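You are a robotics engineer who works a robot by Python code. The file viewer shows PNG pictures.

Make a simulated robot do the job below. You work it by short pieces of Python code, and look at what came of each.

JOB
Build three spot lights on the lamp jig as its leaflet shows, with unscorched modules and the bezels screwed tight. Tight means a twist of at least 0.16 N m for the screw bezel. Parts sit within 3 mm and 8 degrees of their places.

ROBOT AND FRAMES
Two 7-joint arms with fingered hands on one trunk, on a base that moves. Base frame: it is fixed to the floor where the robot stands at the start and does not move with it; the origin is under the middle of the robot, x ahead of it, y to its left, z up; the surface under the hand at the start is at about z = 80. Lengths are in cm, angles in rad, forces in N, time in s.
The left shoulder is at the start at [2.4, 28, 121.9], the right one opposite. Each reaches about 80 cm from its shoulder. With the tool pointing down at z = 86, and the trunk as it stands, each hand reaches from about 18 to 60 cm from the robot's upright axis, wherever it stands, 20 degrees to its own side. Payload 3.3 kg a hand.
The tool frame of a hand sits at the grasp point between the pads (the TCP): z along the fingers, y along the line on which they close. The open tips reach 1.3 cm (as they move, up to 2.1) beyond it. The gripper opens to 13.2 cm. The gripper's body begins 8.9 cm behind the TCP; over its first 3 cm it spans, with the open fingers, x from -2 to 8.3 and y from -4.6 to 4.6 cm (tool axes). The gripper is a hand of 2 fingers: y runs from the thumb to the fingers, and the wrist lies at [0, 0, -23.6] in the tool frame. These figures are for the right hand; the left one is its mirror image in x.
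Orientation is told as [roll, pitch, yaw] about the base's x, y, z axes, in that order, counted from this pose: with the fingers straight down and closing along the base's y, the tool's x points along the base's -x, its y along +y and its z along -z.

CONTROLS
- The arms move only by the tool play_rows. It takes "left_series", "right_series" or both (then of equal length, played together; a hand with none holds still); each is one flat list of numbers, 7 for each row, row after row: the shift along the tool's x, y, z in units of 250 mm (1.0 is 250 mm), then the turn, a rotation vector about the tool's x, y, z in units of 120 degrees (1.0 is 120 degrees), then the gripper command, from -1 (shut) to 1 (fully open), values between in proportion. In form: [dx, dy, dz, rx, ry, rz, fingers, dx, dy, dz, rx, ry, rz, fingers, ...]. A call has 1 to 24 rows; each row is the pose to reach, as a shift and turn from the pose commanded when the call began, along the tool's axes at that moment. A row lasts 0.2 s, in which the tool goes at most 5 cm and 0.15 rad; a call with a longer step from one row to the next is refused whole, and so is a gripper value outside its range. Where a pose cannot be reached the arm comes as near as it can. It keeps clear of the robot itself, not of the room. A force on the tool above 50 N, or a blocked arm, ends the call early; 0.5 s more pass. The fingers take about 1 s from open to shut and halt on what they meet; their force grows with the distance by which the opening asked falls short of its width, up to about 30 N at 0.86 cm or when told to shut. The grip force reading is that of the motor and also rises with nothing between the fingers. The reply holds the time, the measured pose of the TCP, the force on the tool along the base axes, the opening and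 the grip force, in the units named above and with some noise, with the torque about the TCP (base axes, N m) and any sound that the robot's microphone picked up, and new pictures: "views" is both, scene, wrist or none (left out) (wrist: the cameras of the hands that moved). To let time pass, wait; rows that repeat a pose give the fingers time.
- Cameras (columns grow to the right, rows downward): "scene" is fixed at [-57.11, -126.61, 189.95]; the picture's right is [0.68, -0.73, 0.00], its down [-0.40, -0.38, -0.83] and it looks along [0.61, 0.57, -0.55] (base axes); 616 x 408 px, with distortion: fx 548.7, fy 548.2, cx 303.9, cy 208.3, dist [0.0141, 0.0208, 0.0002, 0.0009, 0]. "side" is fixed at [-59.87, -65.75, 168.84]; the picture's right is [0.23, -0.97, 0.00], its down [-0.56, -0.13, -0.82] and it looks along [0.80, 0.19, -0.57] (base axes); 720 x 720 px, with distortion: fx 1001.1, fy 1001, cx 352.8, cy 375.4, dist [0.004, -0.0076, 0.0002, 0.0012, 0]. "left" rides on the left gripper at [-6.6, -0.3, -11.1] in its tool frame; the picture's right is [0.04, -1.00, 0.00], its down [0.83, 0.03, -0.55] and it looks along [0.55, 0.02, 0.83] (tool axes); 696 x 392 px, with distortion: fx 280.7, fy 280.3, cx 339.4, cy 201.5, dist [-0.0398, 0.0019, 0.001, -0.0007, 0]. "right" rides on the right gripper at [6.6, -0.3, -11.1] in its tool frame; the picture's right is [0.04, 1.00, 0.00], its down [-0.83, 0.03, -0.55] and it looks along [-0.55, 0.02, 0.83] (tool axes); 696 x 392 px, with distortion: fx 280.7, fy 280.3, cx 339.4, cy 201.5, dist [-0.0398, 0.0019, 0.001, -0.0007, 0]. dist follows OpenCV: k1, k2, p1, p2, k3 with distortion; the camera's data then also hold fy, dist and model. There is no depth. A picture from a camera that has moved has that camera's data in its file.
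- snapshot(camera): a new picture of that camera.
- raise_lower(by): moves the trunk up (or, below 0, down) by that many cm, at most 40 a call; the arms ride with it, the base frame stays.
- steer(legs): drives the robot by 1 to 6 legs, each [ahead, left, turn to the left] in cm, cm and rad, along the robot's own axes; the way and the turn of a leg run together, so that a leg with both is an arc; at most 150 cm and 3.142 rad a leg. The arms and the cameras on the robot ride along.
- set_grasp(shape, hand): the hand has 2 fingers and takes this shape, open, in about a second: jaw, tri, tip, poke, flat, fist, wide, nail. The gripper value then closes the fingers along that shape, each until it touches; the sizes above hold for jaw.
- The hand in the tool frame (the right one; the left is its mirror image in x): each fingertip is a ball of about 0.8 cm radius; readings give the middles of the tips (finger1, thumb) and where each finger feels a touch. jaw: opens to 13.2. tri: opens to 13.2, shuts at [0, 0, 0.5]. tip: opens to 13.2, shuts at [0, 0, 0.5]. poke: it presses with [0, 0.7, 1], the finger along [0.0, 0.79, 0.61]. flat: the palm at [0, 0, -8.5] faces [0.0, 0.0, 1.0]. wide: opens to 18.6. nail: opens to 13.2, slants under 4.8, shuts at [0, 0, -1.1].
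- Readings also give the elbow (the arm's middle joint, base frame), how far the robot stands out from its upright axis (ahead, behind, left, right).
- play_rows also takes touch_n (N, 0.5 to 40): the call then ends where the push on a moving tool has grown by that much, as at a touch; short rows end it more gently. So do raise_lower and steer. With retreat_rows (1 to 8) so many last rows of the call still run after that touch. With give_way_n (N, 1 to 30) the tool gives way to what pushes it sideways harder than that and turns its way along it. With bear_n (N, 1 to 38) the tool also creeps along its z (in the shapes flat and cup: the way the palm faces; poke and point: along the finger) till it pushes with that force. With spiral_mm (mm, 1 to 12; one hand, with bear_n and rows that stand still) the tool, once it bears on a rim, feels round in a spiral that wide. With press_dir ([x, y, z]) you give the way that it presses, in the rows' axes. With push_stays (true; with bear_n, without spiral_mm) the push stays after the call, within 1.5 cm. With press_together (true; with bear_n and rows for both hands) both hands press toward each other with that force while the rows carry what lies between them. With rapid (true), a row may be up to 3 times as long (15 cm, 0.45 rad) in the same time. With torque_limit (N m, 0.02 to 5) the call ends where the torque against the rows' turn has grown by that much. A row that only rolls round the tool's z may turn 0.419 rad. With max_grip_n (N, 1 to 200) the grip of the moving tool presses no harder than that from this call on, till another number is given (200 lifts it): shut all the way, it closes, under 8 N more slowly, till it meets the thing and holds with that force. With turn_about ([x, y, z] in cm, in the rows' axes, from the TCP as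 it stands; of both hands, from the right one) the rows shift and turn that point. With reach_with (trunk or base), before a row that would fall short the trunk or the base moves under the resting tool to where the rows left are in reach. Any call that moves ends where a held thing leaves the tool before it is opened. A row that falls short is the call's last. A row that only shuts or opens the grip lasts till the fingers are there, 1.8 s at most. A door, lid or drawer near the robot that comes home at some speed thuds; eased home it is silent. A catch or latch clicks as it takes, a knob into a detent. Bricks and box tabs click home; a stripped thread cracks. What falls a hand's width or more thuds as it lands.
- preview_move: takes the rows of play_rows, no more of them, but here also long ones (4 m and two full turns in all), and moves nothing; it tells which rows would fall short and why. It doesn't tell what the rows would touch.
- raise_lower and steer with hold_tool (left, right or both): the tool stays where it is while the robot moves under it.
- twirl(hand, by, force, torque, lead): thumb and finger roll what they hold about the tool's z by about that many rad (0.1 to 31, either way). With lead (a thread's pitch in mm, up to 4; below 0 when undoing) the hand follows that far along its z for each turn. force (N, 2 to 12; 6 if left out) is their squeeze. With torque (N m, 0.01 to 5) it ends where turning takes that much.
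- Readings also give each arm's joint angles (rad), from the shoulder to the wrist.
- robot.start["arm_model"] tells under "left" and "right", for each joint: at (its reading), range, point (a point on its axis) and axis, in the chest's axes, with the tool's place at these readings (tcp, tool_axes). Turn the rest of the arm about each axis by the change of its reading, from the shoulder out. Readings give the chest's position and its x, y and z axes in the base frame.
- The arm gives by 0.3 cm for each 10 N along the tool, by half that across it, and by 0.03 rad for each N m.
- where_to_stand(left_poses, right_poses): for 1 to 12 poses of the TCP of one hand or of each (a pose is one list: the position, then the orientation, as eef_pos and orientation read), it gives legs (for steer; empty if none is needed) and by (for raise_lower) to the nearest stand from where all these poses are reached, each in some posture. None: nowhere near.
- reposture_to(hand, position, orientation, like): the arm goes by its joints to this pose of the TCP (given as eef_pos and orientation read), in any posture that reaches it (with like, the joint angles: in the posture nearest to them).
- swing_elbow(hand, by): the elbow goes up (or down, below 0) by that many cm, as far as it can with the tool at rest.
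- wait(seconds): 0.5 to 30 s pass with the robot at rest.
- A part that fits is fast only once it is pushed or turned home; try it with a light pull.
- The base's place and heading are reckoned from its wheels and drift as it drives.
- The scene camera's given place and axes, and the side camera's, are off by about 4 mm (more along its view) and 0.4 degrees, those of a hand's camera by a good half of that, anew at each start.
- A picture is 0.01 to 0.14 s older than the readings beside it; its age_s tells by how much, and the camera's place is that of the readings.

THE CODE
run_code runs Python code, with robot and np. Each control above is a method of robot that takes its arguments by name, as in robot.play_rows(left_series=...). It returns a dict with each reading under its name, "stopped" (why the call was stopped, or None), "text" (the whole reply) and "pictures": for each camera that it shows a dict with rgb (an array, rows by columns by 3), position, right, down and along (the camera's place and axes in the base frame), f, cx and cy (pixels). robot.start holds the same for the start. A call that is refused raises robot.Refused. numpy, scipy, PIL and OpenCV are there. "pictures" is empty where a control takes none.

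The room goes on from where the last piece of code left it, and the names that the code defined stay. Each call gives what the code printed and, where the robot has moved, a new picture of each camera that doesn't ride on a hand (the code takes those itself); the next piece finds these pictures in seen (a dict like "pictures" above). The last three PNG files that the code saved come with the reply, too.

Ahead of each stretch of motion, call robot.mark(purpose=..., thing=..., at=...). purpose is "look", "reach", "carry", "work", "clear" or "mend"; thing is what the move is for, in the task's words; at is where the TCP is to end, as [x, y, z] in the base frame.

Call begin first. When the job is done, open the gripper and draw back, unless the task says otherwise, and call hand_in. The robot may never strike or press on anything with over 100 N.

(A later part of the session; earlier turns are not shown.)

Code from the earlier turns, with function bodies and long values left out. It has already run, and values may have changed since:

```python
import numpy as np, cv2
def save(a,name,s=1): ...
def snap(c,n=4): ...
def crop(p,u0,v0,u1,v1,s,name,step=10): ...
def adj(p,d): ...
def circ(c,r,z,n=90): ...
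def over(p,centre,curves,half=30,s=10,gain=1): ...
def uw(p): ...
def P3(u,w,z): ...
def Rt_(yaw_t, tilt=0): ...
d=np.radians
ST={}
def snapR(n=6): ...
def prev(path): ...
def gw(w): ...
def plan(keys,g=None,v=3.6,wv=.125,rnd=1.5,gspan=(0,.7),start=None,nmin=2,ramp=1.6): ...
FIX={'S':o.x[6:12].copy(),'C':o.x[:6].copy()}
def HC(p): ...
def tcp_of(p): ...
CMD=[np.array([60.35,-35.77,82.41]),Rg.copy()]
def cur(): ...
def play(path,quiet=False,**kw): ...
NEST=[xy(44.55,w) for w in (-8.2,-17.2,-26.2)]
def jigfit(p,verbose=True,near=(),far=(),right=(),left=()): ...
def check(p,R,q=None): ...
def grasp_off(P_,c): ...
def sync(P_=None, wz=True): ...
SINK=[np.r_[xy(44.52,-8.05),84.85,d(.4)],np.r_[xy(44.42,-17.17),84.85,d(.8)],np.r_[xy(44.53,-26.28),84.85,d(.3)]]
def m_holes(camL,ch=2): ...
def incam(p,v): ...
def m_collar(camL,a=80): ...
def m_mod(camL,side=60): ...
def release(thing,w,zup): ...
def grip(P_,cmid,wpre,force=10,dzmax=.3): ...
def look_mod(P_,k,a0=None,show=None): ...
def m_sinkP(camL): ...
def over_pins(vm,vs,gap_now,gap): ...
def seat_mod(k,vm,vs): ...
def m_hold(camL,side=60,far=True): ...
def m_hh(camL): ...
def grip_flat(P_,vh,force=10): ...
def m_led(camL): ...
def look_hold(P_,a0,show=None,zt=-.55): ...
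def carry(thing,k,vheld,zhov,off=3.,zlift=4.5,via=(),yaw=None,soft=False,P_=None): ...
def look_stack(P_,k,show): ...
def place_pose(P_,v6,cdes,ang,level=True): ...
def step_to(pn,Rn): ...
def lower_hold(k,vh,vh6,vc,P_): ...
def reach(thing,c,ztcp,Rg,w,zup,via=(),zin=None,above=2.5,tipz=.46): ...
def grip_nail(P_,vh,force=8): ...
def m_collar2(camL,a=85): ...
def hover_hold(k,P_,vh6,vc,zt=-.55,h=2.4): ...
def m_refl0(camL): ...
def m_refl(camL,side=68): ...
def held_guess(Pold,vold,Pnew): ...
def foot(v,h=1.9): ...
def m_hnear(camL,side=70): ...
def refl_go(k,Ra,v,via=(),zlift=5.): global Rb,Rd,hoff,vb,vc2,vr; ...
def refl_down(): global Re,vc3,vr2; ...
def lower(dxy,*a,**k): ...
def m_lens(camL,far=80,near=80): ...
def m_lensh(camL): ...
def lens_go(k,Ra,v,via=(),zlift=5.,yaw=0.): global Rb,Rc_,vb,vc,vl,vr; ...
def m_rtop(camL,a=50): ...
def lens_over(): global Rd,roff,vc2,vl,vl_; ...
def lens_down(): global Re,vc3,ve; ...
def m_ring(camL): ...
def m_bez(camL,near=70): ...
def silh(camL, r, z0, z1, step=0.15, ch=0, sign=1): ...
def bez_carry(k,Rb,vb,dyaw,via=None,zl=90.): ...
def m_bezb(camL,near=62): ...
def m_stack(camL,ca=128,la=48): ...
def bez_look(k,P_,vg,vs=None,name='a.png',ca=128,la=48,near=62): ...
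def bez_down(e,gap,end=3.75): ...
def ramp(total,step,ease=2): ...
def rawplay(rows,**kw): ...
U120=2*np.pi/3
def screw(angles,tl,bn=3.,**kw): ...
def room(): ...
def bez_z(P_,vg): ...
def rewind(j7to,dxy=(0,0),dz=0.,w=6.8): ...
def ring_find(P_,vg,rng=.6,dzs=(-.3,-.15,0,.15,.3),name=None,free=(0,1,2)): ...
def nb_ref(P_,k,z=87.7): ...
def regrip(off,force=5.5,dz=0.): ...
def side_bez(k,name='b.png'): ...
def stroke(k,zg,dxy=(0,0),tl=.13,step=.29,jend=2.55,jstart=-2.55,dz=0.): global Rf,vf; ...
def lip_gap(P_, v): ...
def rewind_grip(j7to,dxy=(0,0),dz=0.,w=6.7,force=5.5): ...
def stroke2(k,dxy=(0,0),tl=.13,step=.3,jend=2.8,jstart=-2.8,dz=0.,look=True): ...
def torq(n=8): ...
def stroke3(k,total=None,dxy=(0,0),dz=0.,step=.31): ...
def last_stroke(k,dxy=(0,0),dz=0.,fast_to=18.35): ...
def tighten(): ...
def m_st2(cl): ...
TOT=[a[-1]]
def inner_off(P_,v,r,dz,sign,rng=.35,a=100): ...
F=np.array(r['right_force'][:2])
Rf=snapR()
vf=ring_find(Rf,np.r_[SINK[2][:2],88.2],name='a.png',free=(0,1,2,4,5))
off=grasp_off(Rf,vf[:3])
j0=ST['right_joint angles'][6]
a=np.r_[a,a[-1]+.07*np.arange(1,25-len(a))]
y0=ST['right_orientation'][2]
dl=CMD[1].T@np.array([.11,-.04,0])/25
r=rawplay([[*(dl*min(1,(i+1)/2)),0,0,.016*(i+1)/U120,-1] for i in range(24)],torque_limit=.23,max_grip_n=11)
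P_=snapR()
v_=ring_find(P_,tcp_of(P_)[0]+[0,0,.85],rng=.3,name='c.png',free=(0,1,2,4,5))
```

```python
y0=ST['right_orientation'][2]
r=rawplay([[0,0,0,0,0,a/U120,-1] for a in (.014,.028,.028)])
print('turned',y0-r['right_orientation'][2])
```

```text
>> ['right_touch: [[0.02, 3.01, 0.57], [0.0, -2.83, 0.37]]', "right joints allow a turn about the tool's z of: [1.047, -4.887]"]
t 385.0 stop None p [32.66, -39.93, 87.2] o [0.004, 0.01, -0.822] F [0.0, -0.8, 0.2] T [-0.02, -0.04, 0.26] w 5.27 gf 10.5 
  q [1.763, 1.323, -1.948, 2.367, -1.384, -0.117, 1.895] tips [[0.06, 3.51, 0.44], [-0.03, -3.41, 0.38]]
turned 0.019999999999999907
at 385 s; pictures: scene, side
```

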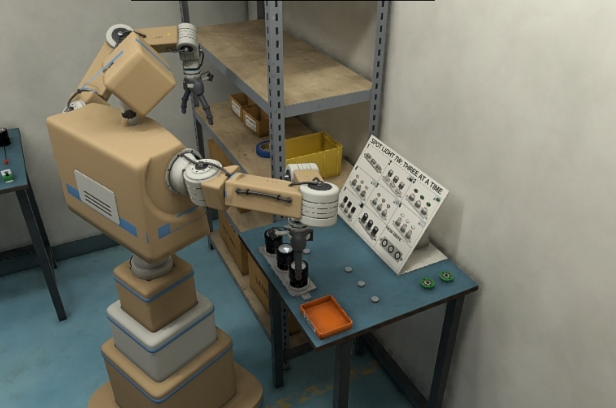

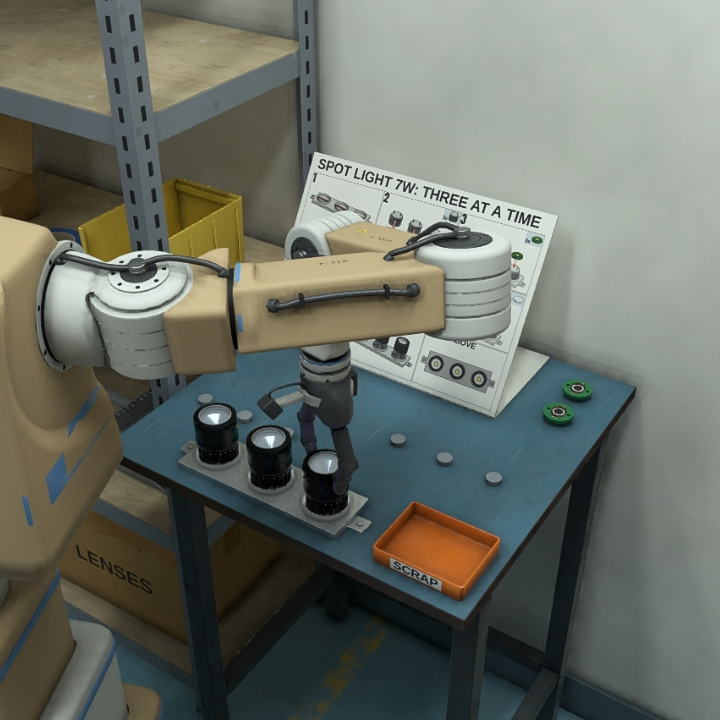

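```python
p0,R0_=cur(); Rg=Rt_(d(-5),0); fin=P3(49,-19,99.)
print(check(fin,Rg))
robot.mark(purpose='clear',thing='bezel',at=[float(x) for x in fin])
r=play([(p0,R0_,gw(6.7))]); sync(); p0,R0_=cur()
path=plan([(np.r_[p0[:2],91.5],R0_),(fin,Rg)],1.,v=3.,rnd=1.,gspan=(.45,1.))
print([(round(p[2],1),round(g,2)) for p,_,g in path])
t=prev(path); assert t.startswith('every'),t
r=play(path)
PF=snapR(10); save(PF['rgb'],'a.png',2)
Sn=adj(snap('side',16),FIX['S']); crop(Sn,175,385,375,545,6,'b.png',0)
```

```text
{'m': 0.22, 'arm': 23.4, 'fing': 21.2, 'j7': 1.69}
  >> ['right_mean force: [0.18, -0.34, -0.47]']
t 386.0 stop None p [32.69, -39.9, 87.17] o [0.002, 0.0, -0.834] F [-0.2, -0.4, -0.3] T [-0.01, 0.03, 0.02] w 6.73 gf 0.0 
  q [1.761, 1.318, -1.95, 2.37, -1.386, -0.126, 1.913] tips [[0.01, 4.15, 0.53], [0.02, -4.24, 0.59]]
  off [ 0.03  0.03 -0.03] [-0.002 -0.01  -0.012]
[(np.float64(88.1), 0.02), (np.float64(90.7), 0.02), (np.float64(93.0), 0.02), (np.float64(94.9), 0.23), (np.float64(96.8), 0.49), (np.float64(98.4), 0.74), (np.float64(99.0), 1.0)]
t 387.9 stop None p [39.55, -34.53, 99.09] o [0.001, -0.003, -0.448] F [-0.4, -1.2, -0.9] T [0.0, -0.03, 0.03] w 12.7 gf 0.2 
  q [2.313, 0.949, -2.138, 2.231, -1.358, 0.335, 1.698] tips [[-0.06, 7.42, 0.46], [-0.02, -7.37, 0.46]]
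  off [0.05 0.14 0.09] [ 0.001 -0.003 -0.01 ]
at 388 s; pictures: scene, side, a.png, b.png
```

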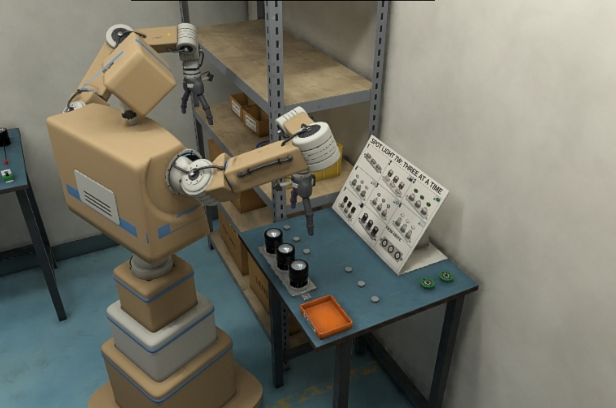

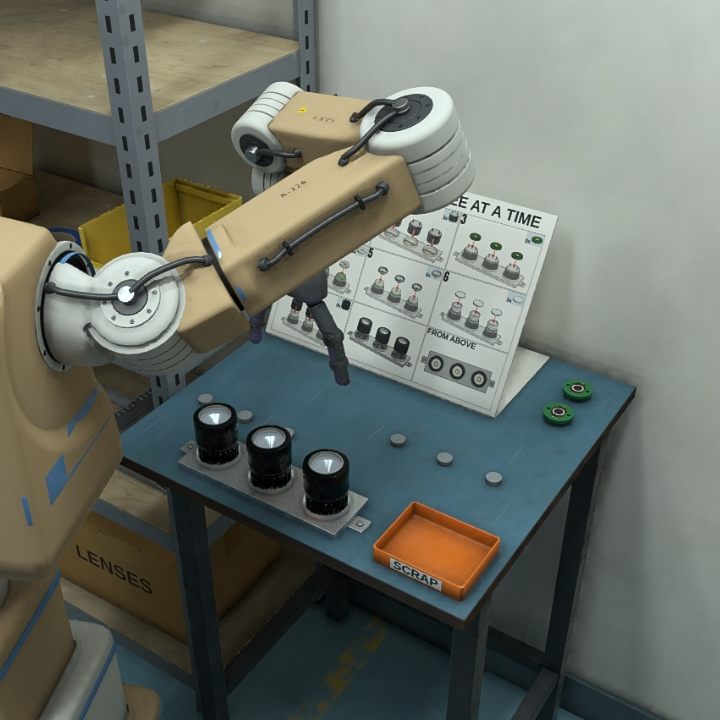

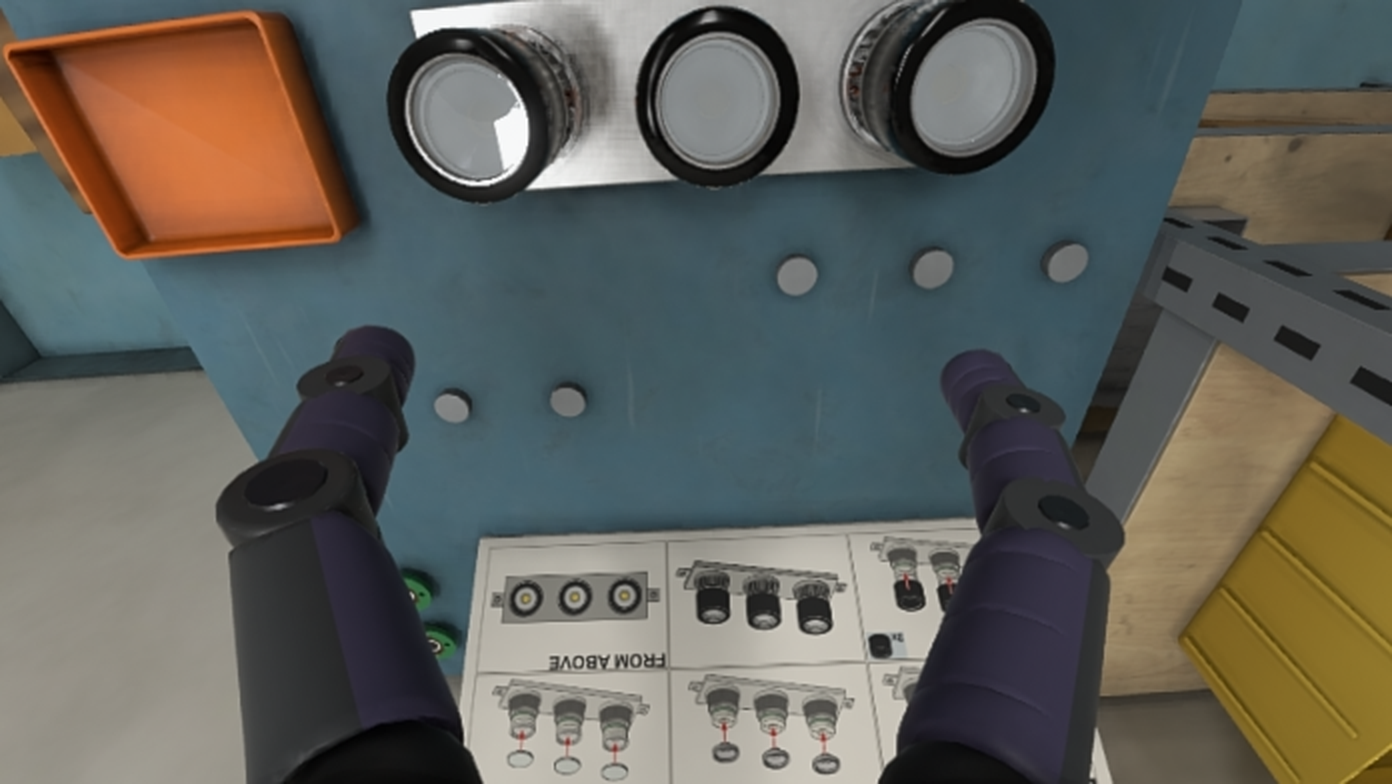

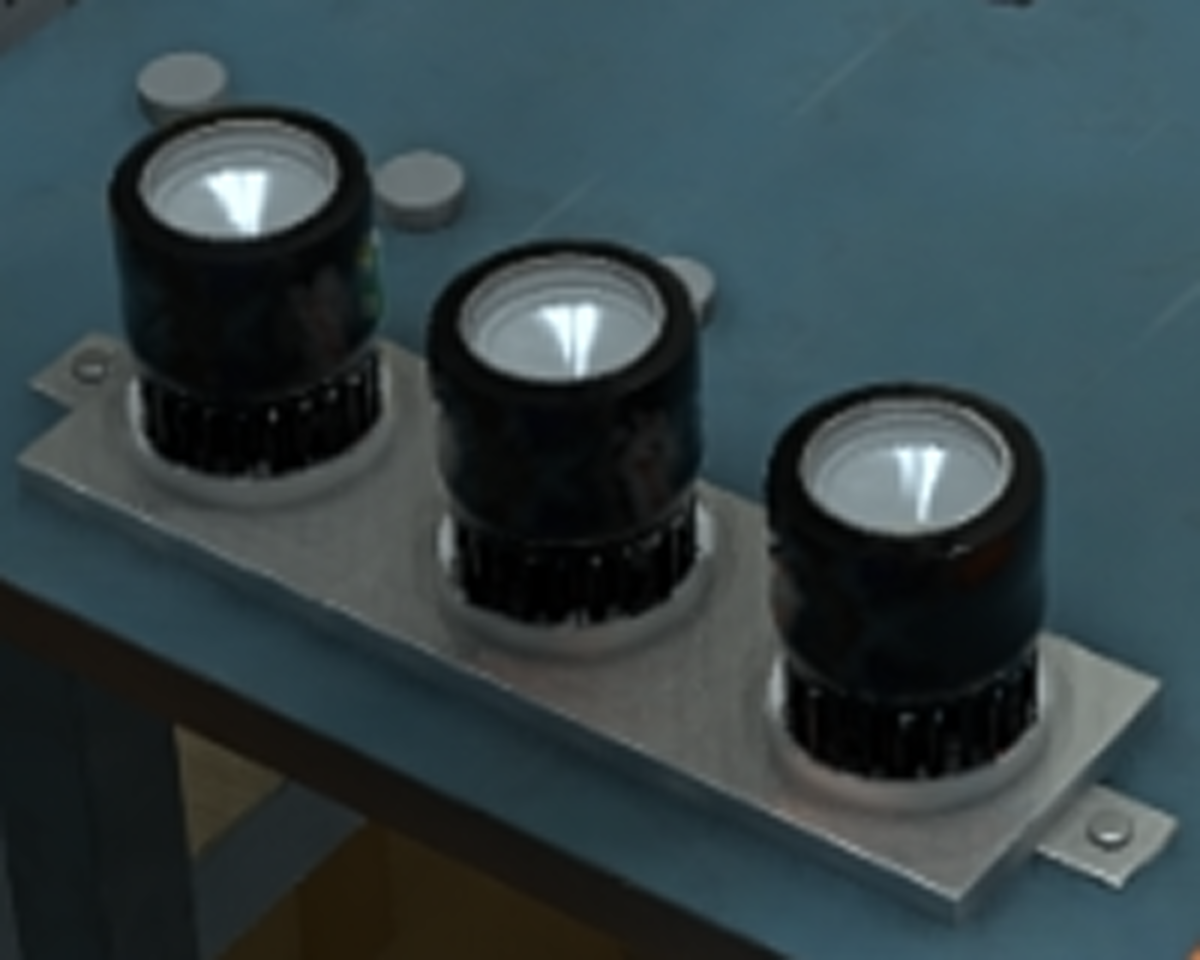

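```python
sh=[]; H_=HC(PF)
for k in range(3):
    v=ring_find(PF,np.r_[NEST[k],88.08],rng=.5,dzs=(-.1,0,.1),free=(0,1,2,4,5))
    v0_=ring_find(PF,v,rng=.1,dzs=(0,),free=(0,1,2))
    o1=inner_off(PF,v0_,1.95,-.43-.39,1,a=110); o2=inner_off(PF,v0_,1.8,-.43-.55,0,a=130)
    print(k,'bezel - nest (uw)',uw(v0_[:2]-NEST[k]).round(2),'reflector',uw(o1).round(2),'lens',uw(o2).round(2))
    sh.append(over(H_,v0_[:3],[circ(v0_,2.18,v0_[2],40),circ(v0_[:3]+o2,1.8,v0_[2]+o2[2],30)],50,6,1.2))
save(np.hstack(sh),'a.png')
try:
    jv=jigfit(H_,far=np.r_[np.arange(-6.,-3.2,.4),np.arange(2.5,7,.4)])
except Exception as e: print(e)
print([uw(n).round(2) for n in NEST])
```

```text
fit u 44.554 w -8.338 z 88.116 ang 0.00 tilt [ 0.2 -0. ] | res 0.09 n 90/90 sd [0.012 0.019 0.048 0.008 0.008]
  in hand [ 5.559 10.014 10.519]
   fit u 44.552 w -8.347 z 88.138 ang 0.00 tilt [0. 0.] | res 0.09 n 90/90 sd [0.008 0.013 0.03 ]
  in hand [ 5.56  10.005 10.496]
0 bezel - nest (uw) [ 0.   -0.15] reflector [-0.02  0.07] lens [-0.05  0.11]
   fit u 44.567 w -17.311 z 88.161 ang 0.00 tilt [0.5 1.1] | res 0.01 n 90/90 sd [0.005 0.007 0.051 0.03  0.03 ]
  in hand [ 4.664  1.086 10.452]
   fit u 44.565 w -17.308 z 88.141 ang 0.00 tilt [0. 0.] | res 0.10 n 90/90 sd [0.005 0.004 0.03 ]
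  in hand [ 4.666  1.089 10.472]
1 bezel - nest (uw) [ 0.02 -0.11] reflector [-0.01 -0.1 ] lens [ 0.02 -0.08]
   fit u 44.595 w -26.214 z 88.200 ang 0.00 tilt [-0.3  0.5] | res 0.10 n 90/90 sd [0.005 0.018 0.053 0.011 0.011]
  in hand [ 3.762 -7.771 10.391]
   fit u 44.592 w -26.214 z 88.203 ang 0.00 tilt [0. 0.] | res 0.10 n 89/90 sd [0.005 0.012 0.032]
  in hand [ 3.765 -7.771 10.389]
2 bezel - nest (uw) [ 0.04 -0.01] reflector [ 0.08 -0.27] lens [ 0.19 -0.07]
jig u 44.55 w -17.17 ang 0.02 z 80.96  res 0.002
[array([44.55, -8.2 ]), array([ 44.55, -17.2 ]), array([ 44.55, -26.2 ])]
at 388 s; pictures: a.png
```

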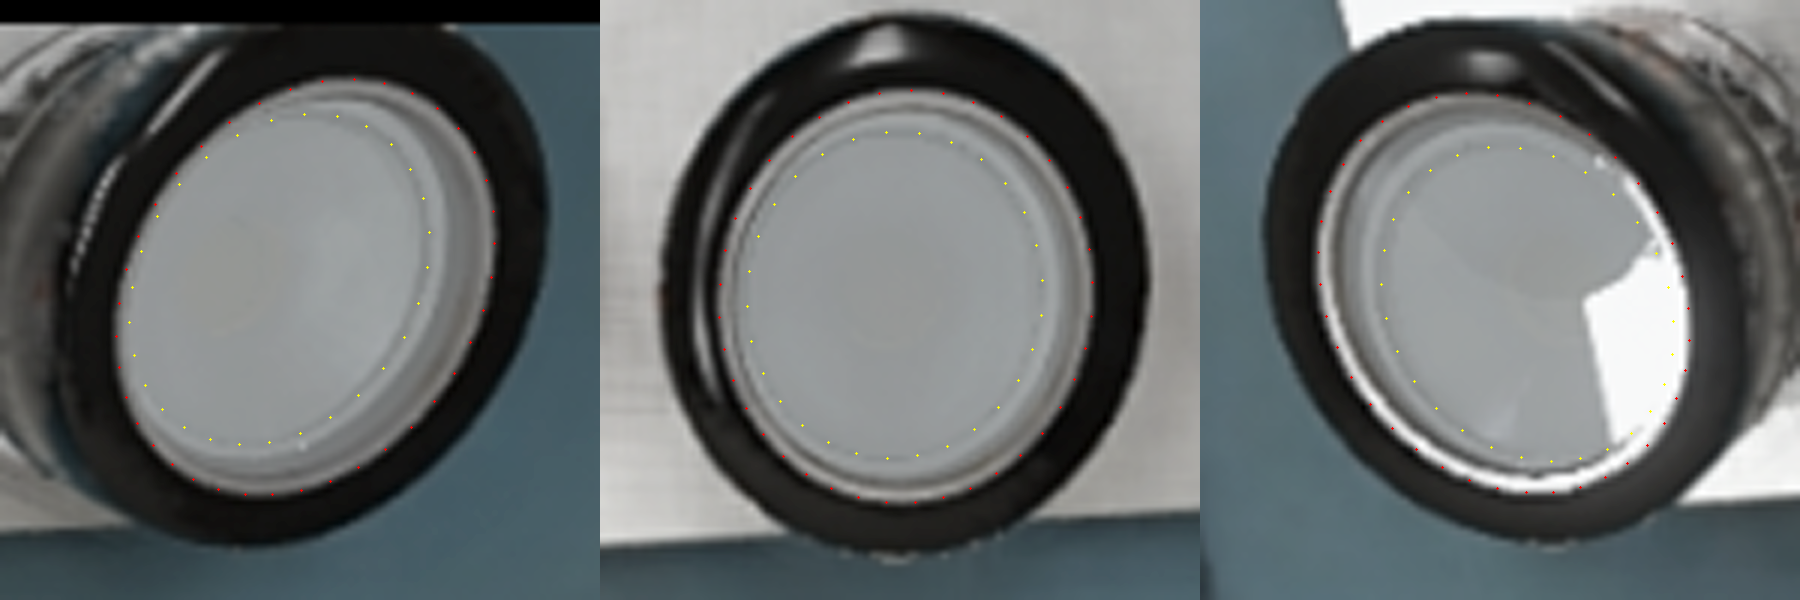

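Request:
hand_in()

```text
Handed in.
```

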